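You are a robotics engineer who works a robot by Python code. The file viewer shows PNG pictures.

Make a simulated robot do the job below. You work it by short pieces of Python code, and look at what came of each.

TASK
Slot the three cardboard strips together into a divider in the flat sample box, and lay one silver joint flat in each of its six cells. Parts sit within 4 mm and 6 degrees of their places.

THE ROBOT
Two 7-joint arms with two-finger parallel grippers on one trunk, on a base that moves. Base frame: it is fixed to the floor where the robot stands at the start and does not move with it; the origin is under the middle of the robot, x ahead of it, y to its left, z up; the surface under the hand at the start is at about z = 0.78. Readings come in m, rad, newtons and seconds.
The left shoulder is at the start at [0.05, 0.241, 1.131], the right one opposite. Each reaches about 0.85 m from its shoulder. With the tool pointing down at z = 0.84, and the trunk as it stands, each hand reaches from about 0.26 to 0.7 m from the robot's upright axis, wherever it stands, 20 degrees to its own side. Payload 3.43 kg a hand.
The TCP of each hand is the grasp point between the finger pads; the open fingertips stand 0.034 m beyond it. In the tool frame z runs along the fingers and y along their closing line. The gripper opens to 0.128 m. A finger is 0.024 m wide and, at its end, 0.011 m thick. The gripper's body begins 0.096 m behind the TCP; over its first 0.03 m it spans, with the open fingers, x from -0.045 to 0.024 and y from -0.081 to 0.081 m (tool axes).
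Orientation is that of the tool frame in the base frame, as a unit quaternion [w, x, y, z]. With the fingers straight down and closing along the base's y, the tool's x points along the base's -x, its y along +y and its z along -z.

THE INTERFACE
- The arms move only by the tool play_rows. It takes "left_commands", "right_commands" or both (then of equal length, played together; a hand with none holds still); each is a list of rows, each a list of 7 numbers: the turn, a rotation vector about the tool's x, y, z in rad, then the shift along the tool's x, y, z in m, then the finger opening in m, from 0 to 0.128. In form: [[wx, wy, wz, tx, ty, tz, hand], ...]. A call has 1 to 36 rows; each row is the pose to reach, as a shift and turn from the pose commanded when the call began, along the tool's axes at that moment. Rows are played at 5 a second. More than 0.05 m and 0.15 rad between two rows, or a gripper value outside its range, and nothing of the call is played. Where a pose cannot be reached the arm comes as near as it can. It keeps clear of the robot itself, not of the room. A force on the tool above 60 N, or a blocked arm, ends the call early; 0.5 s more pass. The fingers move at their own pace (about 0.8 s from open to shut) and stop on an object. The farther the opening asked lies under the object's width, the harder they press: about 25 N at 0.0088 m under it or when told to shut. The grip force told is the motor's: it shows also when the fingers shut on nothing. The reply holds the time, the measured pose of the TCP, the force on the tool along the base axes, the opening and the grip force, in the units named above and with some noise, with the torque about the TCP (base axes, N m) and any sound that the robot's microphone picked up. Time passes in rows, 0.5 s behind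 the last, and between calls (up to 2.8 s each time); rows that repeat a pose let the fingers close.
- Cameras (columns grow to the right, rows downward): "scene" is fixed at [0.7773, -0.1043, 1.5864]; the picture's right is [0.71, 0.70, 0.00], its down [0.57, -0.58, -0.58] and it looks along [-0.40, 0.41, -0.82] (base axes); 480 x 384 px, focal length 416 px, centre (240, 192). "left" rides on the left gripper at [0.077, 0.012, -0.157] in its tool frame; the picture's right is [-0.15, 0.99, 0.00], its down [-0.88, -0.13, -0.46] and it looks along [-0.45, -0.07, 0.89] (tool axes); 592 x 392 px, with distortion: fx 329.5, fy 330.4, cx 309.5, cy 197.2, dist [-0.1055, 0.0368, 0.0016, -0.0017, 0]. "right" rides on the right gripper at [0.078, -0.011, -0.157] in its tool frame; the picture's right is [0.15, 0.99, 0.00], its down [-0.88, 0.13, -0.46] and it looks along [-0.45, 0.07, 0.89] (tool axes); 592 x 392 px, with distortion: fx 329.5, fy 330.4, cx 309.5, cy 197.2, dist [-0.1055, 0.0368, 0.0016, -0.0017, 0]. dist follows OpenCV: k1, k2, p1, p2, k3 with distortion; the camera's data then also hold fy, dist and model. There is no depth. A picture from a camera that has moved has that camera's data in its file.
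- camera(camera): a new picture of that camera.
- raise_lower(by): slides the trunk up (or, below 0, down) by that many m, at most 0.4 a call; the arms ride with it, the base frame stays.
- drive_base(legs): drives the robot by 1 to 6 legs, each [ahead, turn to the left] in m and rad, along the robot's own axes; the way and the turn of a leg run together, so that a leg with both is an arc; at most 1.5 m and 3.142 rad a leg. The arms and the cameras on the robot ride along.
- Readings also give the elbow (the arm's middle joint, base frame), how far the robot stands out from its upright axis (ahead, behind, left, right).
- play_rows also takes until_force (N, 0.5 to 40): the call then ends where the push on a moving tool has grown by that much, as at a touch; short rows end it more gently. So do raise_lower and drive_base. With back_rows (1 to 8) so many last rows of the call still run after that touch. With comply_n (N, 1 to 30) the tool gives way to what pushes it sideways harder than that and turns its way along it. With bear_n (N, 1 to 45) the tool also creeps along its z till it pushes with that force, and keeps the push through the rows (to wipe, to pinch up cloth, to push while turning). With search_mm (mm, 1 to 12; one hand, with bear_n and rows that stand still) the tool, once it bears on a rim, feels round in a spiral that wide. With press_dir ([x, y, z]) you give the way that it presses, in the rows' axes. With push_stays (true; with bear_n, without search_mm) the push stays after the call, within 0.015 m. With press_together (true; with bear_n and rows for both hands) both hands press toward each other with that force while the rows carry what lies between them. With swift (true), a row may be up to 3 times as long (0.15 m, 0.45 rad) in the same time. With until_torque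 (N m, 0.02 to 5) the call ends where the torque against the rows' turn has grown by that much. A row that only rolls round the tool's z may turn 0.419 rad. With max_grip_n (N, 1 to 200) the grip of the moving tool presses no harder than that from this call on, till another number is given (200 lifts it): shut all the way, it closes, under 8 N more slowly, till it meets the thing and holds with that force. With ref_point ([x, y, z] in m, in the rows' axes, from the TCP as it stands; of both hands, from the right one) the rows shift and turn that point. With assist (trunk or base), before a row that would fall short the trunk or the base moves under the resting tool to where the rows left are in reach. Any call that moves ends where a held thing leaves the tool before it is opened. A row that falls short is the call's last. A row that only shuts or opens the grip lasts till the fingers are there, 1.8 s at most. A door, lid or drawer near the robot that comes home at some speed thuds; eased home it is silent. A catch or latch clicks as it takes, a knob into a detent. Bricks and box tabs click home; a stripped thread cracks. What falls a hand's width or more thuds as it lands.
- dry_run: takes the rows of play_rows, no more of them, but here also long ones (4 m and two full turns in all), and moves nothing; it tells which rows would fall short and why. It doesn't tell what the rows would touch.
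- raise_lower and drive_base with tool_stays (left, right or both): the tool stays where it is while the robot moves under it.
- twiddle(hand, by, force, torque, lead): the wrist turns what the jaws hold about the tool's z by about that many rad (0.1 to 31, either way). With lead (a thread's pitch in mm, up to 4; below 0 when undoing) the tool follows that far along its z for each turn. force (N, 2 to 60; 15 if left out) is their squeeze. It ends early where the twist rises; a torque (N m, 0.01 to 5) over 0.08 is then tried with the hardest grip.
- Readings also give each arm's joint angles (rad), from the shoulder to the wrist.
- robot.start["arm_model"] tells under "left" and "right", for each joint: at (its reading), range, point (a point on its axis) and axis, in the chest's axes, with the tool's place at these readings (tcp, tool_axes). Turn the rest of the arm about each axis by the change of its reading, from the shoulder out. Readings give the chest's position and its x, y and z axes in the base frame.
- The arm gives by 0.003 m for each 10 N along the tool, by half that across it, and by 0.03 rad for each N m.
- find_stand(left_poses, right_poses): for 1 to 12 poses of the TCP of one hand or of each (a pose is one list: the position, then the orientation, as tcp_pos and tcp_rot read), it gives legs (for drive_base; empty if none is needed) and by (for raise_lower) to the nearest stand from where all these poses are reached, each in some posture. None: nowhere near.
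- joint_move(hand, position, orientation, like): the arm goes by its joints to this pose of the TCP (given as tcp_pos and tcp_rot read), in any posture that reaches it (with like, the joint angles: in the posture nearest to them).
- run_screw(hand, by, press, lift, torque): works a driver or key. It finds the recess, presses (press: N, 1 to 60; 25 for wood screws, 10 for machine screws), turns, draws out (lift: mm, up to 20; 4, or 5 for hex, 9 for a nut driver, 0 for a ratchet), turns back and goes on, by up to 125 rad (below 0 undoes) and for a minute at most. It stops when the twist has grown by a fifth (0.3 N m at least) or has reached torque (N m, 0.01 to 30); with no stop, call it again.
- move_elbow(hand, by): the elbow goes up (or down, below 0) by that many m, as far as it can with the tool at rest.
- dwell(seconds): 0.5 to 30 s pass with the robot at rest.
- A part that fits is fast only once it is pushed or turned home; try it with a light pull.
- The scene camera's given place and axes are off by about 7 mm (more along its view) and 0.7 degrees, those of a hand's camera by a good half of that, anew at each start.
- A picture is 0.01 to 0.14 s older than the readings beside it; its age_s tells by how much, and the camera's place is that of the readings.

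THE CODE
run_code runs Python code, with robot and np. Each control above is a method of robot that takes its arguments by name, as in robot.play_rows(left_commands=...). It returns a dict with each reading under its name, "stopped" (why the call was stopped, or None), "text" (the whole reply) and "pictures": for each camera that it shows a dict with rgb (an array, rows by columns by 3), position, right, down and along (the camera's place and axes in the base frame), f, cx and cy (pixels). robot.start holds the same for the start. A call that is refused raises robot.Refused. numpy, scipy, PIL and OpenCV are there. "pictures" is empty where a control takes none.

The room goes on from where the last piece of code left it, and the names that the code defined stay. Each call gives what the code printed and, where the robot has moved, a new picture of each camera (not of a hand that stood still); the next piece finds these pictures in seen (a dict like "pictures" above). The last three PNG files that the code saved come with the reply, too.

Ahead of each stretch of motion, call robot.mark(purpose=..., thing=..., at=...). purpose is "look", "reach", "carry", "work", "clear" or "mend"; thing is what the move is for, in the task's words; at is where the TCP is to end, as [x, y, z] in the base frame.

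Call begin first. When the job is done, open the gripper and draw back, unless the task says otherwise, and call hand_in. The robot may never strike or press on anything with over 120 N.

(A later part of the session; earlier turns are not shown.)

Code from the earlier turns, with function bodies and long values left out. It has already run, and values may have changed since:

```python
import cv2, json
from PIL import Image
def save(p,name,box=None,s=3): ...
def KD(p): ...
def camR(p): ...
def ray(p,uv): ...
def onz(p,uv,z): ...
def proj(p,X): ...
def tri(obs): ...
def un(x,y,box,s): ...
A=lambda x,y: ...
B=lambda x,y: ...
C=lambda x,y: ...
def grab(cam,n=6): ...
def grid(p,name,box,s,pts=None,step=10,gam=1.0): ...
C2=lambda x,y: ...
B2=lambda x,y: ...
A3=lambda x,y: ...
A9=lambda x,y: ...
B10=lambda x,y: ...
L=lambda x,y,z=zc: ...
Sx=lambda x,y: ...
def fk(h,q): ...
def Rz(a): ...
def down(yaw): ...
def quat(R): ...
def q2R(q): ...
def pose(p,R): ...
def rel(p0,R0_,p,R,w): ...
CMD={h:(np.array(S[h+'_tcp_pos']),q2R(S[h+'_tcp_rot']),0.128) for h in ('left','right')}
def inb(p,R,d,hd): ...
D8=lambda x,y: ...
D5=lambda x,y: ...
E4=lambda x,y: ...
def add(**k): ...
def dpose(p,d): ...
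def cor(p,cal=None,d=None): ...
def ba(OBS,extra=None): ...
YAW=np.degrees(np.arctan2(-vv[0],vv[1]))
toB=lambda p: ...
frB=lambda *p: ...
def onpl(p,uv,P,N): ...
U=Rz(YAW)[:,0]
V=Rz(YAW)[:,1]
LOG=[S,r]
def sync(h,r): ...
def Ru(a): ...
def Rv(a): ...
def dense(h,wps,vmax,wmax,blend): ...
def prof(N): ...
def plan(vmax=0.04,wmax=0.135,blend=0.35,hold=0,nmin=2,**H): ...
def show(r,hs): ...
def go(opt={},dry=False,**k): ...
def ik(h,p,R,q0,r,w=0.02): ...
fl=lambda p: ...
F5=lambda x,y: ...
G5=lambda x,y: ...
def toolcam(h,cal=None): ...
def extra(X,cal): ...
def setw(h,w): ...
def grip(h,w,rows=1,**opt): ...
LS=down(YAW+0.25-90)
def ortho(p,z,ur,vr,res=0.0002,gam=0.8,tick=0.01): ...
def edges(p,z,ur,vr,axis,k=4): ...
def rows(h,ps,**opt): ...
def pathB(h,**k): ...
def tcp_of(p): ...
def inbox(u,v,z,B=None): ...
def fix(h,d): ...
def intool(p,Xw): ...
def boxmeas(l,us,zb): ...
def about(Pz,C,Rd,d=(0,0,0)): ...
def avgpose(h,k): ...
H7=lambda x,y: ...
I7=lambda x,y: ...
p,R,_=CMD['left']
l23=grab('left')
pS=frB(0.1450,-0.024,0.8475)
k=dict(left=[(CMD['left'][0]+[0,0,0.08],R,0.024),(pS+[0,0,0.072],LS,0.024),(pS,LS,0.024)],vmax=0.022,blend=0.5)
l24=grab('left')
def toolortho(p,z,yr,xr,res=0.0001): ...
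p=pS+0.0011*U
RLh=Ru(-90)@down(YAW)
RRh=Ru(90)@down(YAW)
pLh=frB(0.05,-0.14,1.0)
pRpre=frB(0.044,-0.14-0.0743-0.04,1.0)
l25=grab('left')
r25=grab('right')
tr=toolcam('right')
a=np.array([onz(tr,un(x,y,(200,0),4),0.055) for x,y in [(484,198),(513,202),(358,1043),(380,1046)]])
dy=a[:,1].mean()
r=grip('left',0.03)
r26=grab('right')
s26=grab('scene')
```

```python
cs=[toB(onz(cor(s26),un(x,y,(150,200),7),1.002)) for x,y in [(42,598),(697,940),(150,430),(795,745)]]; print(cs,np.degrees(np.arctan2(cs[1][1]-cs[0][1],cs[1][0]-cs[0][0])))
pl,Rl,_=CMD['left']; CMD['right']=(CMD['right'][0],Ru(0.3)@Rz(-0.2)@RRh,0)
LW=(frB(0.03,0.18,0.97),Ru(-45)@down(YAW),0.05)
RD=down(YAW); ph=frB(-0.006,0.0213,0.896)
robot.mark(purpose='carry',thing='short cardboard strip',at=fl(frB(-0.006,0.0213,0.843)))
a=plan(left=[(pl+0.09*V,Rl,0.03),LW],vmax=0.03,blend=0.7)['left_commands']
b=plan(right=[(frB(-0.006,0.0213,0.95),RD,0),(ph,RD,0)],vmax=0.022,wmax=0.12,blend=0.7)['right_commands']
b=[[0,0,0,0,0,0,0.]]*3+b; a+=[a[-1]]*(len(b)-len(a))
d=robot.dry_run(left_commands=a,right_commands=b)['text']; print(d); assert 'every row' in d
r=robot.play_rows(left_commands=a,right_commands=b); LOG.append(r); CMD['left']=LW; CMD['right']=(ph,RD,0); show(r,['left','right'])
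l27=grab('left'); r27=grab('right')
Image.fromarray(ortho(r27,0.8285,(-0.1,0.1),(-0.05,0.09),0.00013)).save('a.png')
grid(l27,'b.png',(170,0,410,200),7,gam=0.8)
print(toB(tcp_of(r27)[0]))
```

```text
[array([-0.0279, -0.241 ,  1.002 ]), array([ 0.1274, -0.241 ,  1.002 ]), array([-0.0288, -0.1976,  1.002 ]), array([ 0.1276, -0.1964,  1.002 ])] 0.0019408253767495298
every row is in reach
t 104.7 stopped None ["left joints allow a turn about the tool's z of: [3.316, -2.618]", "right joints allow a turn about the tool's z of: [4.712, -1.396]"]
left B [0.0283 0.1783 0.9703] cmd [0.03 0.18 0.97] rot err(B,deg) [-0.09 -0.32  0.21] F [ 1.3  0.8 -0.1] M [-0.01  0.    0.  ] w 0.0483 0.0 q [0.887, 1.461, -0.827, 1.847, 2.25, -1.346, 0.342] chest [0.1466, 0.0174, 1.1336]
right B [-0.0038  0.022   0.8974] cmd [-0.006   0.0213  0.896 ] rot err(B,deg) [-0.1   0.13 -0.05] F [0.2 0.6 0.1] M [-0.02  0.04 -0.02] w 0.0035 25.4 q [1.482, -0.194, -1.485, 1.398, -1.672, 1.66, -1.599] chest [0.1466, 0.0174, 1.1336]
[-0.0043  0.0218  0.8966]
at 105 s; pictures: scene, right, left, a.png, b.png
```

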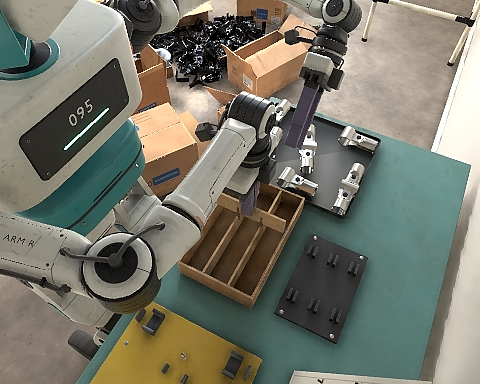

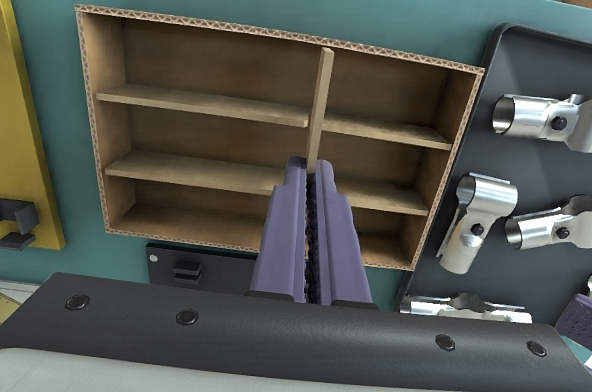

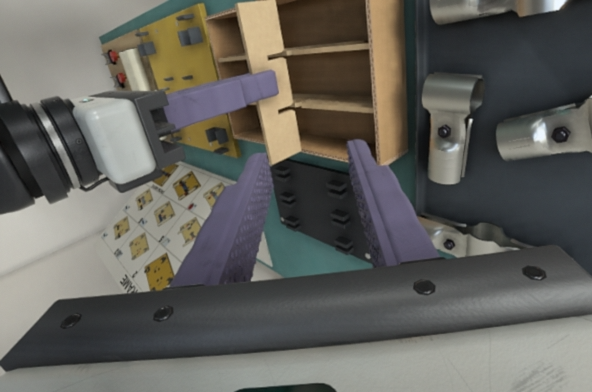

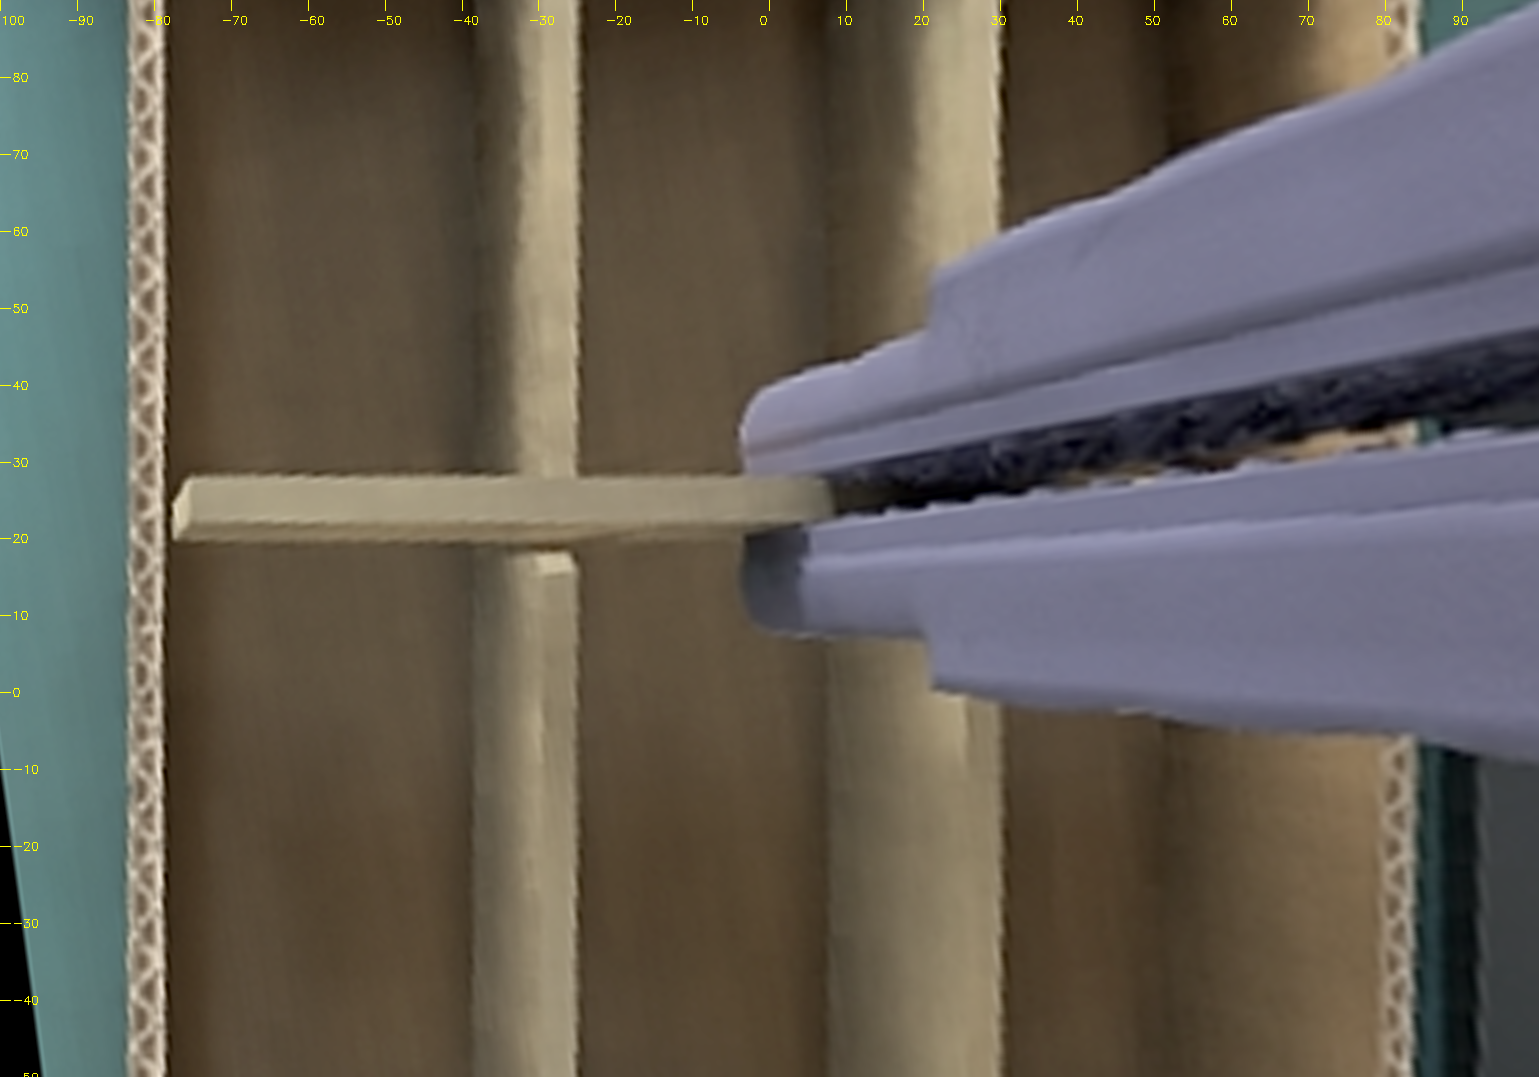

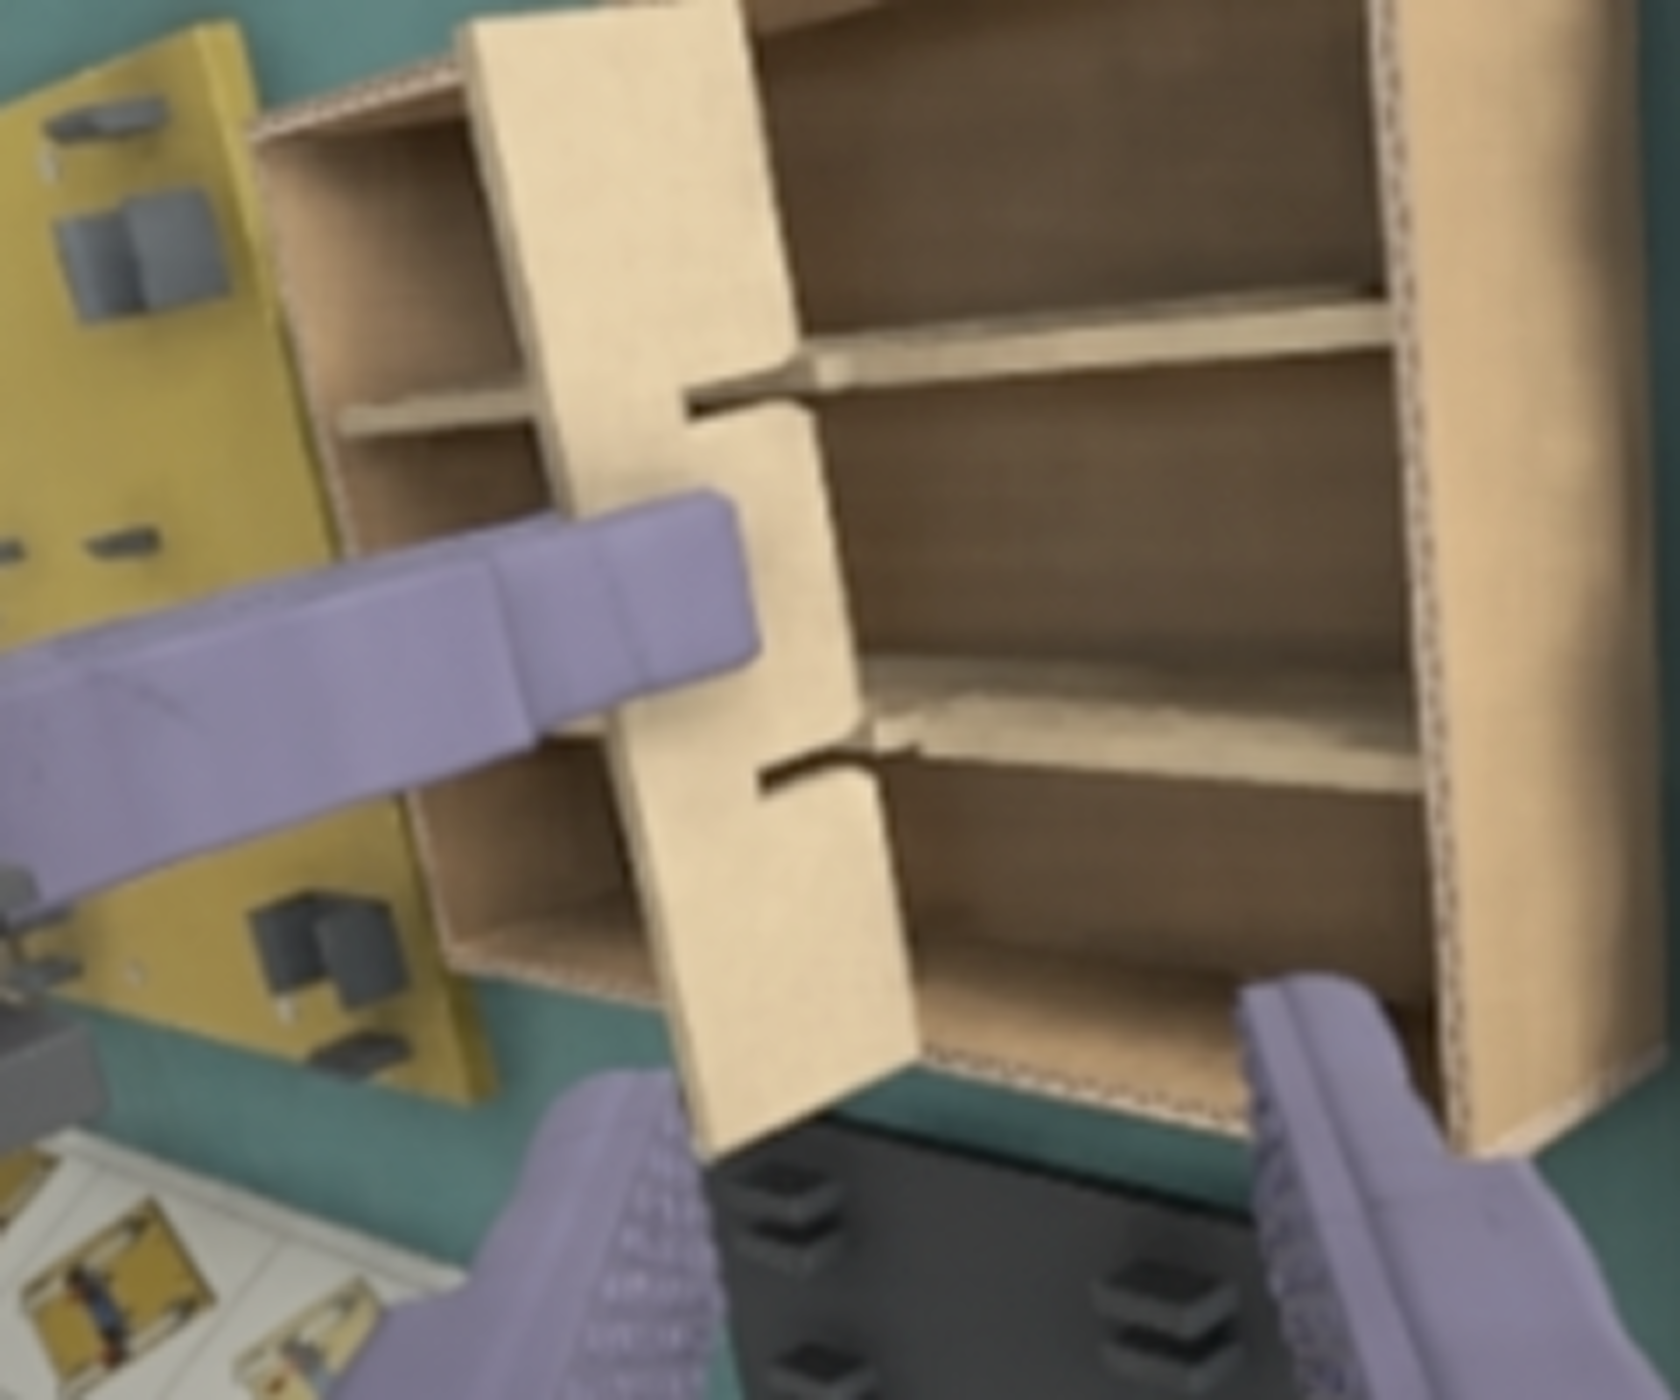

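```python
J7=lambda x,y:(l27,un(x,y,(170,0),7))
for nm,q in dict(s1=(688,405),s2=(761,781),farbot=(921,1057),fartop=(712,1160),neartop=(474,22)).items(): print(nm,toB(onpl(*J7(*q),frB(0,0.0236,0),V)))
for q in [(900,378),(950,757),(1000,1064)]: print(toB(onz(cor(l27),J7(*q)[1],0.829)))
print(edges(r27,0.829,(-.09,-.07),(-.01,.01),'u'),edges(r27,0.838,(-.085,-.07),(.021,.023),'u'),edges(r27,0.838,(-.07,-.045),(.012,.032),'v'),edges(r27,0.828,(-.029,-.0265),(.01,.022),'v'))
zz=[.895,.893,.891,.889,.8875,.886,.8845,.883,.8815,.880,.878]
r=rows('right',[(frB(-0.0061,0.0205,z),RD,0) for z in zz],until_force=2)
l28=grab('left'); r28=grab('right')
Image.fromarray(ortho(r28,0.8285,(-0.1,0.1),(-0.05,0.09),0.00013)).save('a.png')
grid(l28,'b.png',(170,0,410,200),7,gam=0.8)
```

```text
s1 [-0.0265  0.0236  0.8598]
s2 [0.0272 0.0236 0.8592]
farbot [0.0788 0.0236 0.8372]
fartop [0.0796 0.0236 0.8817]
neartop [-0.0769  0.0236  0.882 ]
[-0.0248  0.034   0.829 ]
[0.031  0.0324 0.829 ]
[0.0814 0.0333 0.829 ]
[(-83.4, 13.9), (-82.5, -6.8), (-80.0, 10.1), (-79.0, -32.6)] [(-83.3, 11.3), (-79.0, -32.7), (-77.9, 36.9), (-75.9, -11.3)] [(27.4, 17.0), (21.6, -9.7), (20.5, 2.0), (19.3, -7.8)] [(21.8, -3.2), (19.7, -9.5), (18.2, 22.9), (15.6, -11.6)]
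t 106.5 stopped stopped in row 7 (right hand): the force on the tool changed by as much as was asked; the commanded pose now lies on the row's line, as far along as the tool got ["right joints allow a turn about the tool's z of: [4.712, -1.396]", "stopped in row 7 (right hand): the force on the tool changed by as much as was asked; the commanded pose now lies on the row's line, as far along as the tool got"]
right B [-0.0044  0.0196  0.8868] cmd [-0.0061  0.0205  0.878 ] rot err(B,deg) [-0.08  0.24 -0.18] F [-0.9 -0.1  0.1] M [ 0.01  0.04 -0.05] w 0.0035 24.9 q [1.468, -0.185, -1.499, 1.41, -1.682, 1.646, -1.593] chest [0.1465, 0.0174, 1.1335]
at 107 s; pictures: scene, right, a.png, b.png
```

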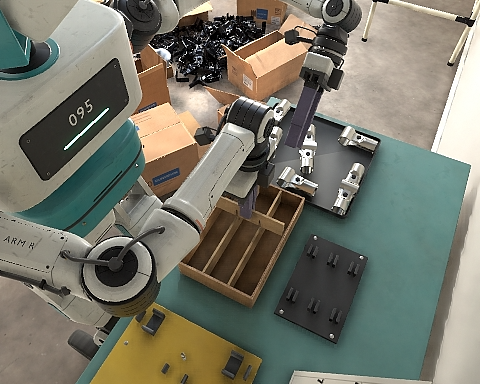

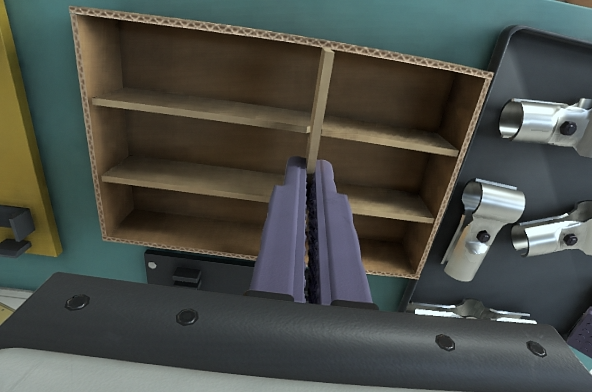

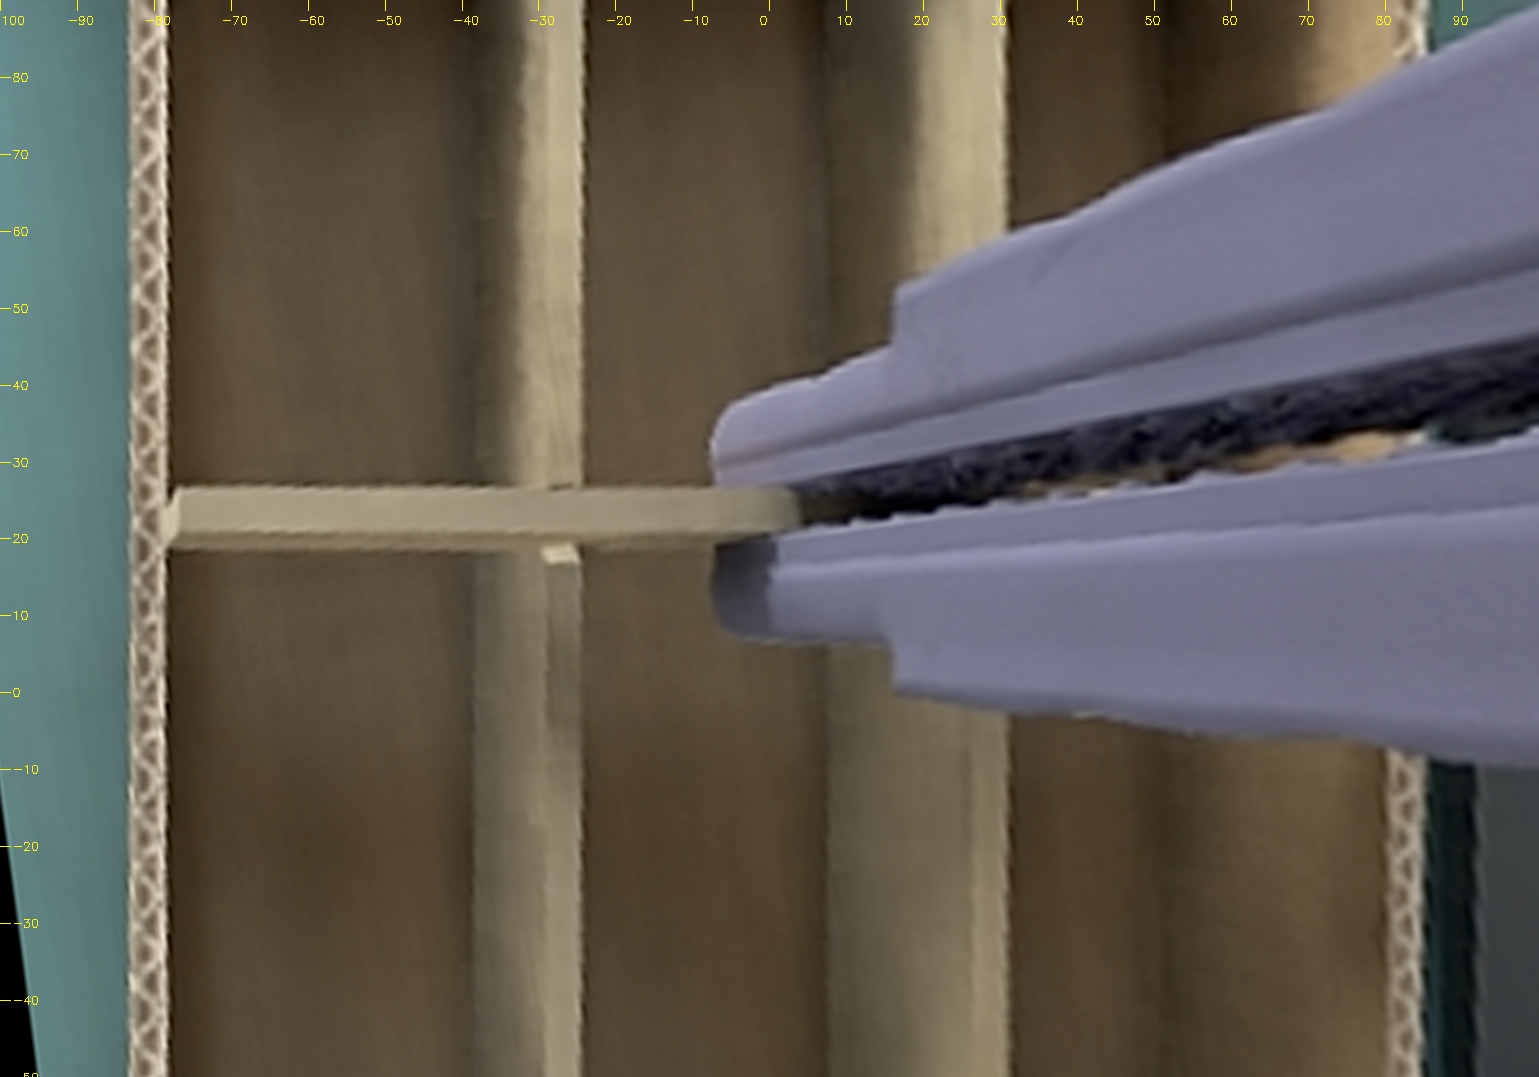

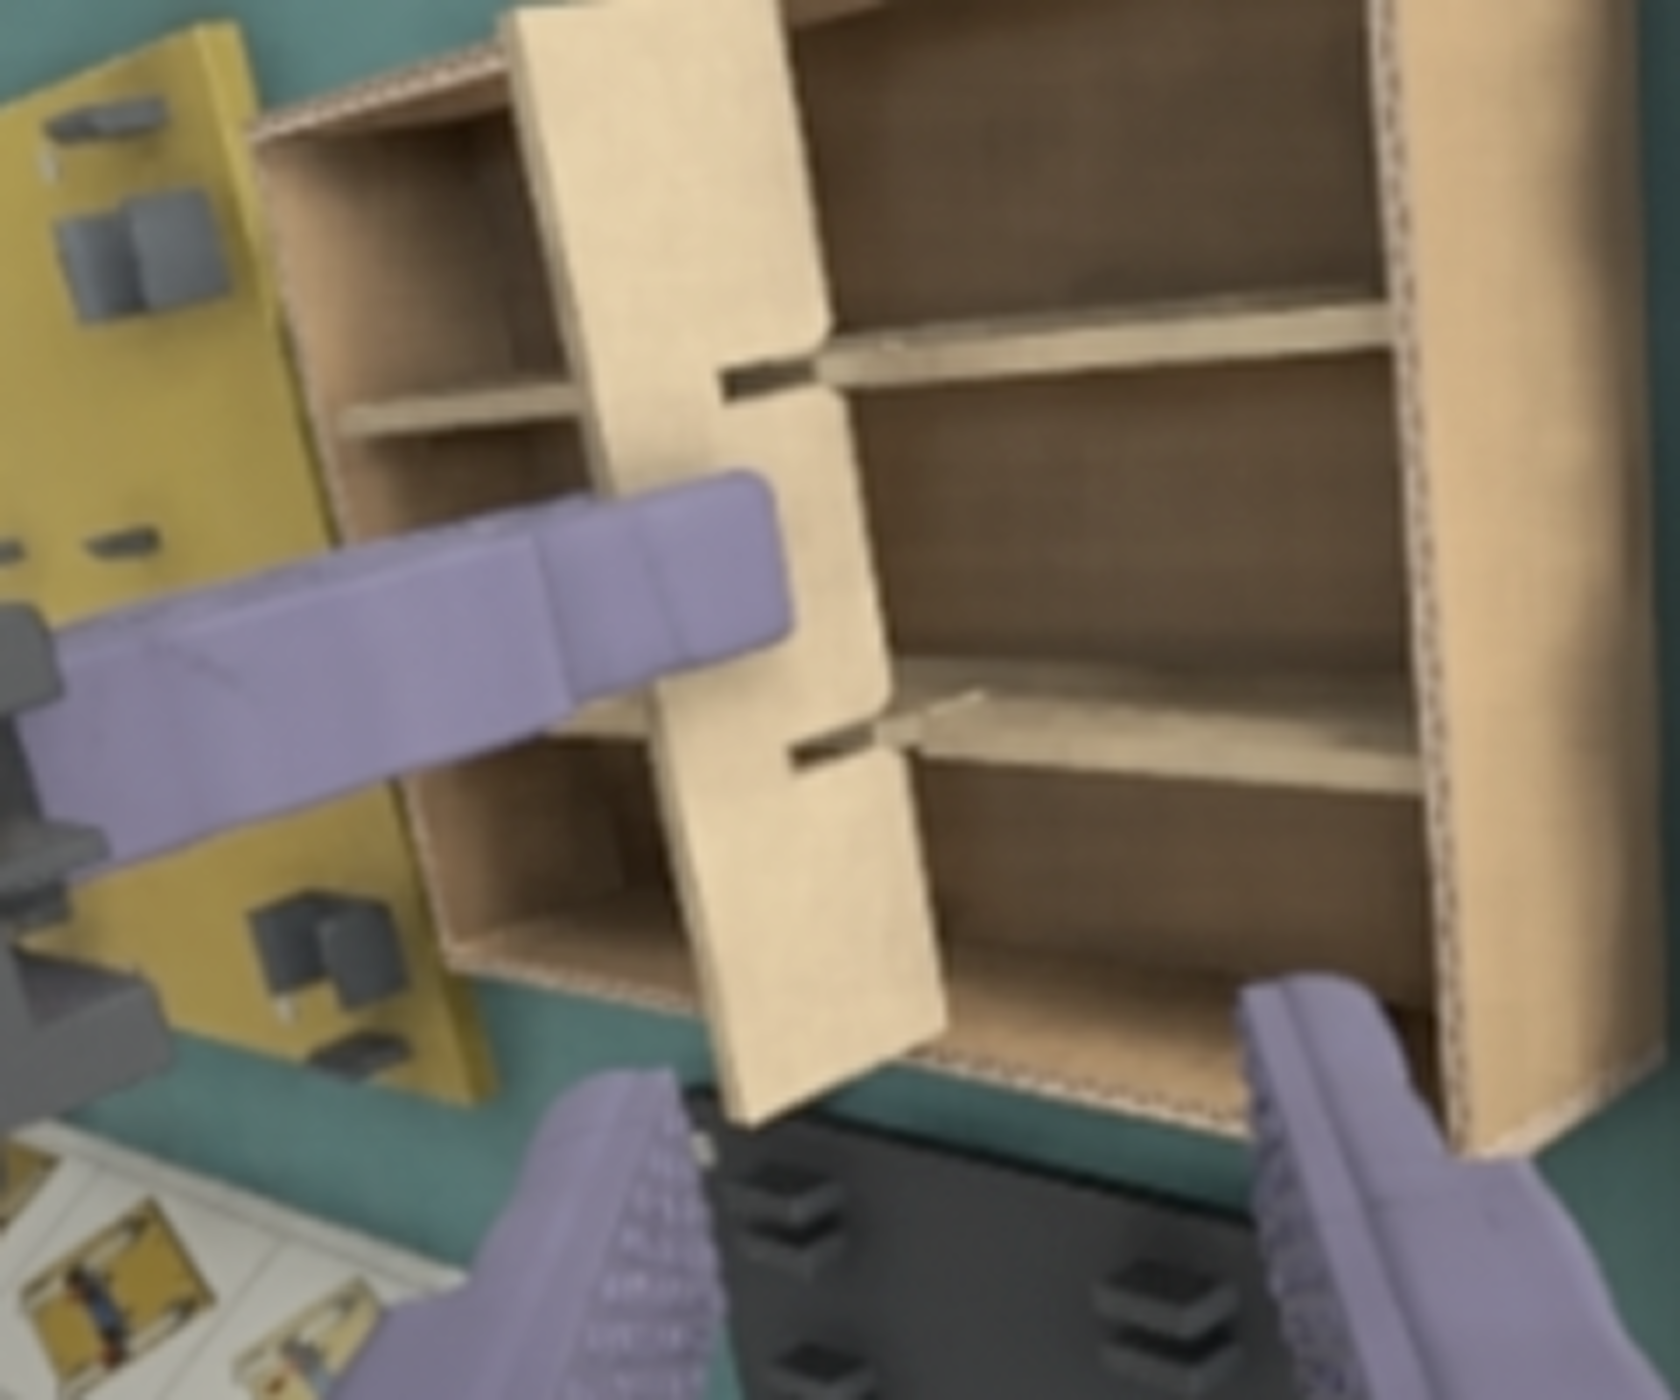

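```python
CMD['right']=(frB(-0.0061,0.0205,0.886),RD,0)
robot.mark(purpose='work',thing='short cardboard strip',at=fl(frB(-0.0048,0.021,0.843)))
r=rows('right',[(frB(u,0.021,z),RD,0) for u,z in [(-0.0052,.8868),(-0.0047,.8868),(-0.0047,.886),(-0.0047,.885),(-0.0047,.884),(-0.0047,.8825),(-0.0047,.881),(-0.0047,.879),(-0.0047,.877),(-0.0047,.875)]],until_force=2.5)
l29=grab('left'); r29=grab('right')
Image.fromarray(ortho(r29,0.8285,(-0.1,0.1),(-0.05,0.09),0.00013)).save('a.png')
grid(l29,'b.png',(170,0,410,200),7,gam=0.8)
```

```text
t 109.0 stopped None ["right joints allow a turn about the tool's z of: [4.712, -1.396]"]
right B [-0.0053  0.0217  0.8769] cmd [-0.0047  0.021   0.875 ] rot err(B,deg) [-0.1   0.13 -0.05] F [-0.1  0.2  0.2] M [ 0.03 -0.02  0.01] w 0.0035 25.0 q [1.452, -0.188, -1.518, 1.403, -1.696, 1.627, -1.597] chest [0.1466, 0.0174, 1.1336]
at 109 s; pictures: scene, right, a.png, b.png
```

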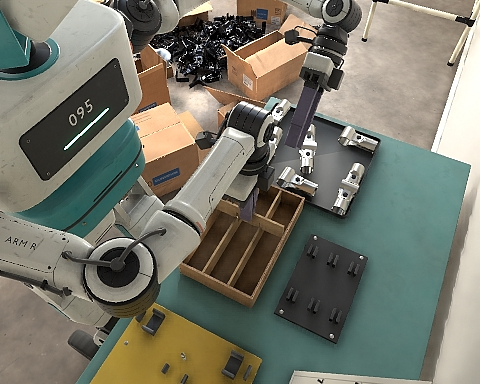

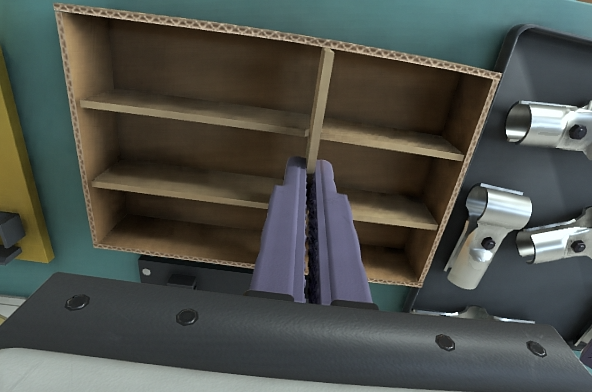

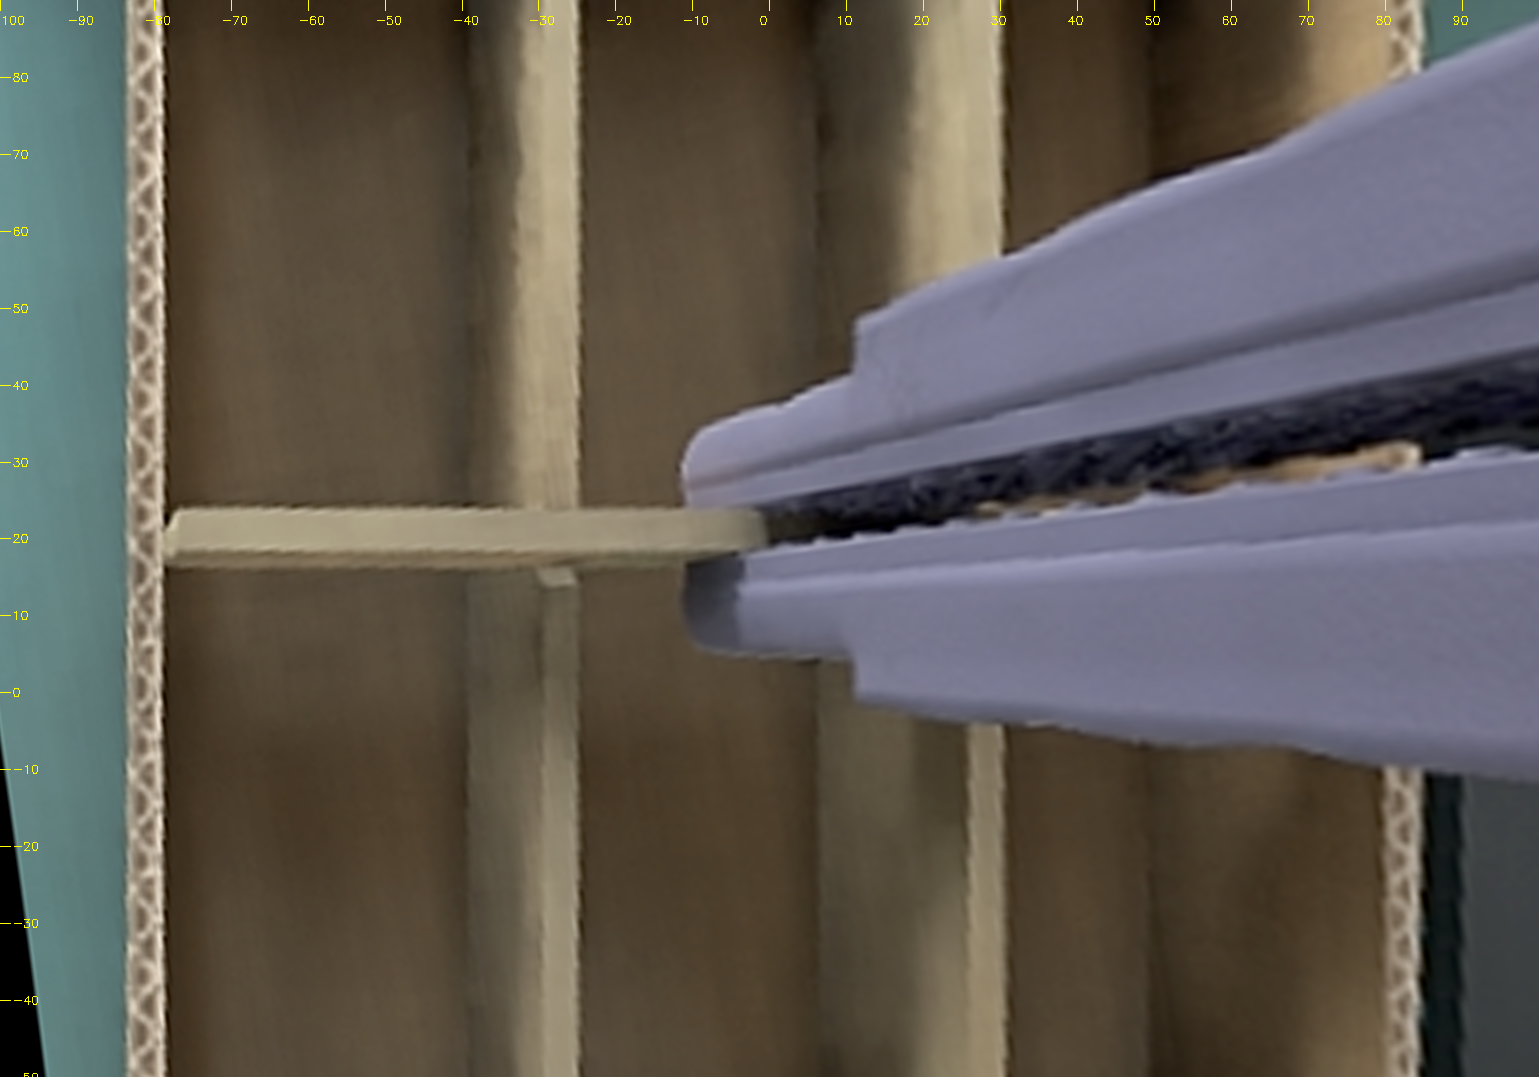

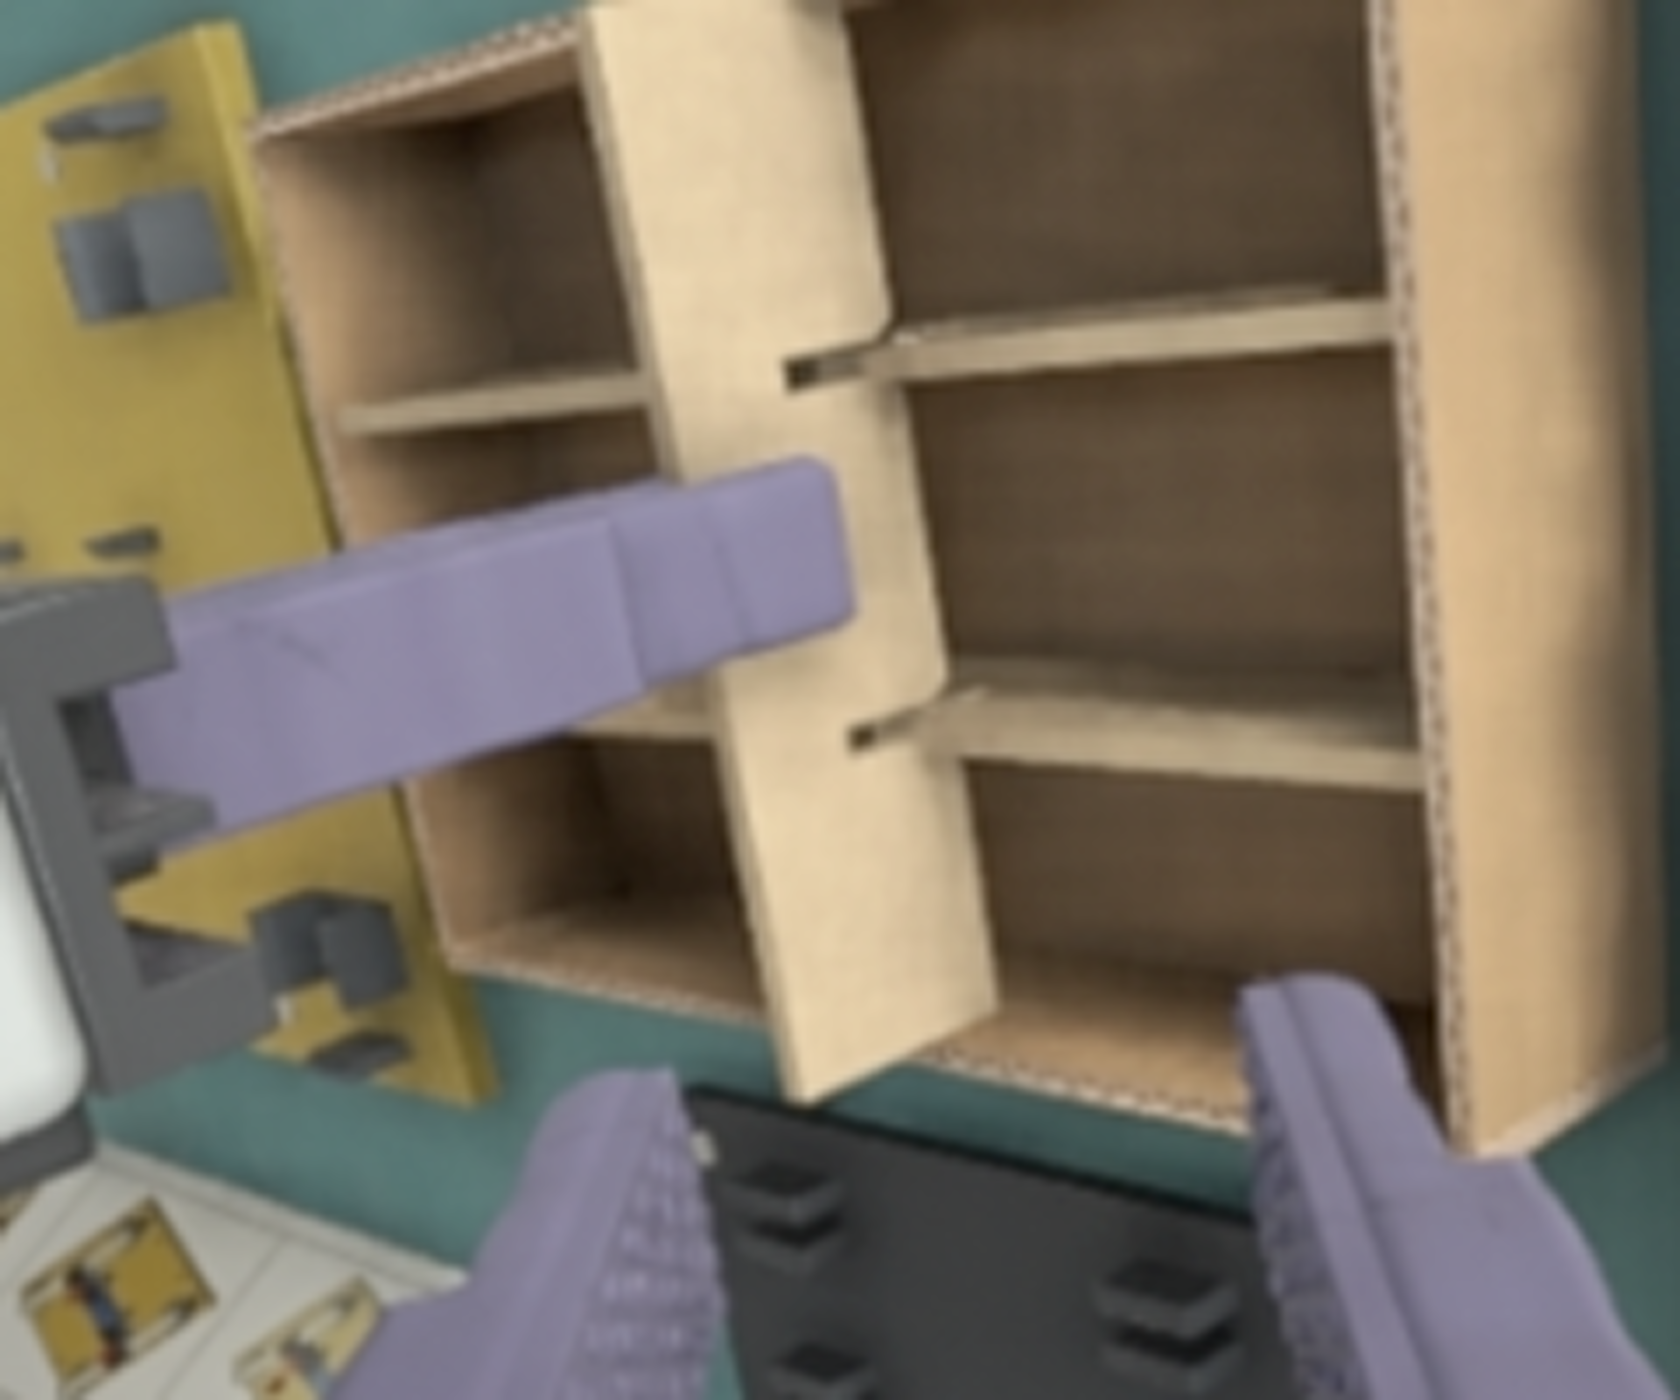

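```python
zz=list(np.arange(.873,.8455,-.002))+[.8455,.844,.843,.842,.841,.840,.839,.838,.837,.836]
r=rows('right',[(frB(-0.0044,0.0212,z),RD,0) for z in zz],until_force=8)
CMD['right']=(frB(-0.0044,0.0212,toB(r['right_tcp_pos'])[2]),RD,0)
l30=grab('left'); r30=grab('right')
Image.fromarray(ortho(r30,0.8285,(-0.1,0.1),(-0.14,0.14),0.0002)).save('a.png')
grid(l30,'b.png',(170,0,410,200),7,gam=0.8)
```

```text
t 114.6 stopped stopped in row 24 (right hand): the force on the tool changed by as much as was asked; the commanded pose now lies on the row's line, as far along as the tool got ["right joints allow a turn about the tool's z of: [4.712, -1.396]", "stopped in row 24 (right hand): the force on the tool changed by as much as was asked; the commanded pose now lies on the row's line, as far along as the tool got"]
right B [-0.005   0.0222  0.843 ] cmd [-0.0044  0.0212  0.836 ] rot err(B,deg) [-0.07 -0.45 -0.18] F [-0.2 -0.4  0. ] M [-0.02 -0.    0.  ] w 0.0035 25.4 q [1.401, -0.185, -1.578, 1.398, -1.745, 1.567, -1.599] chest [0.1465, 0.0173, 1.1335]
at 115 s; pictures: scene, right, a.png, b.png
```

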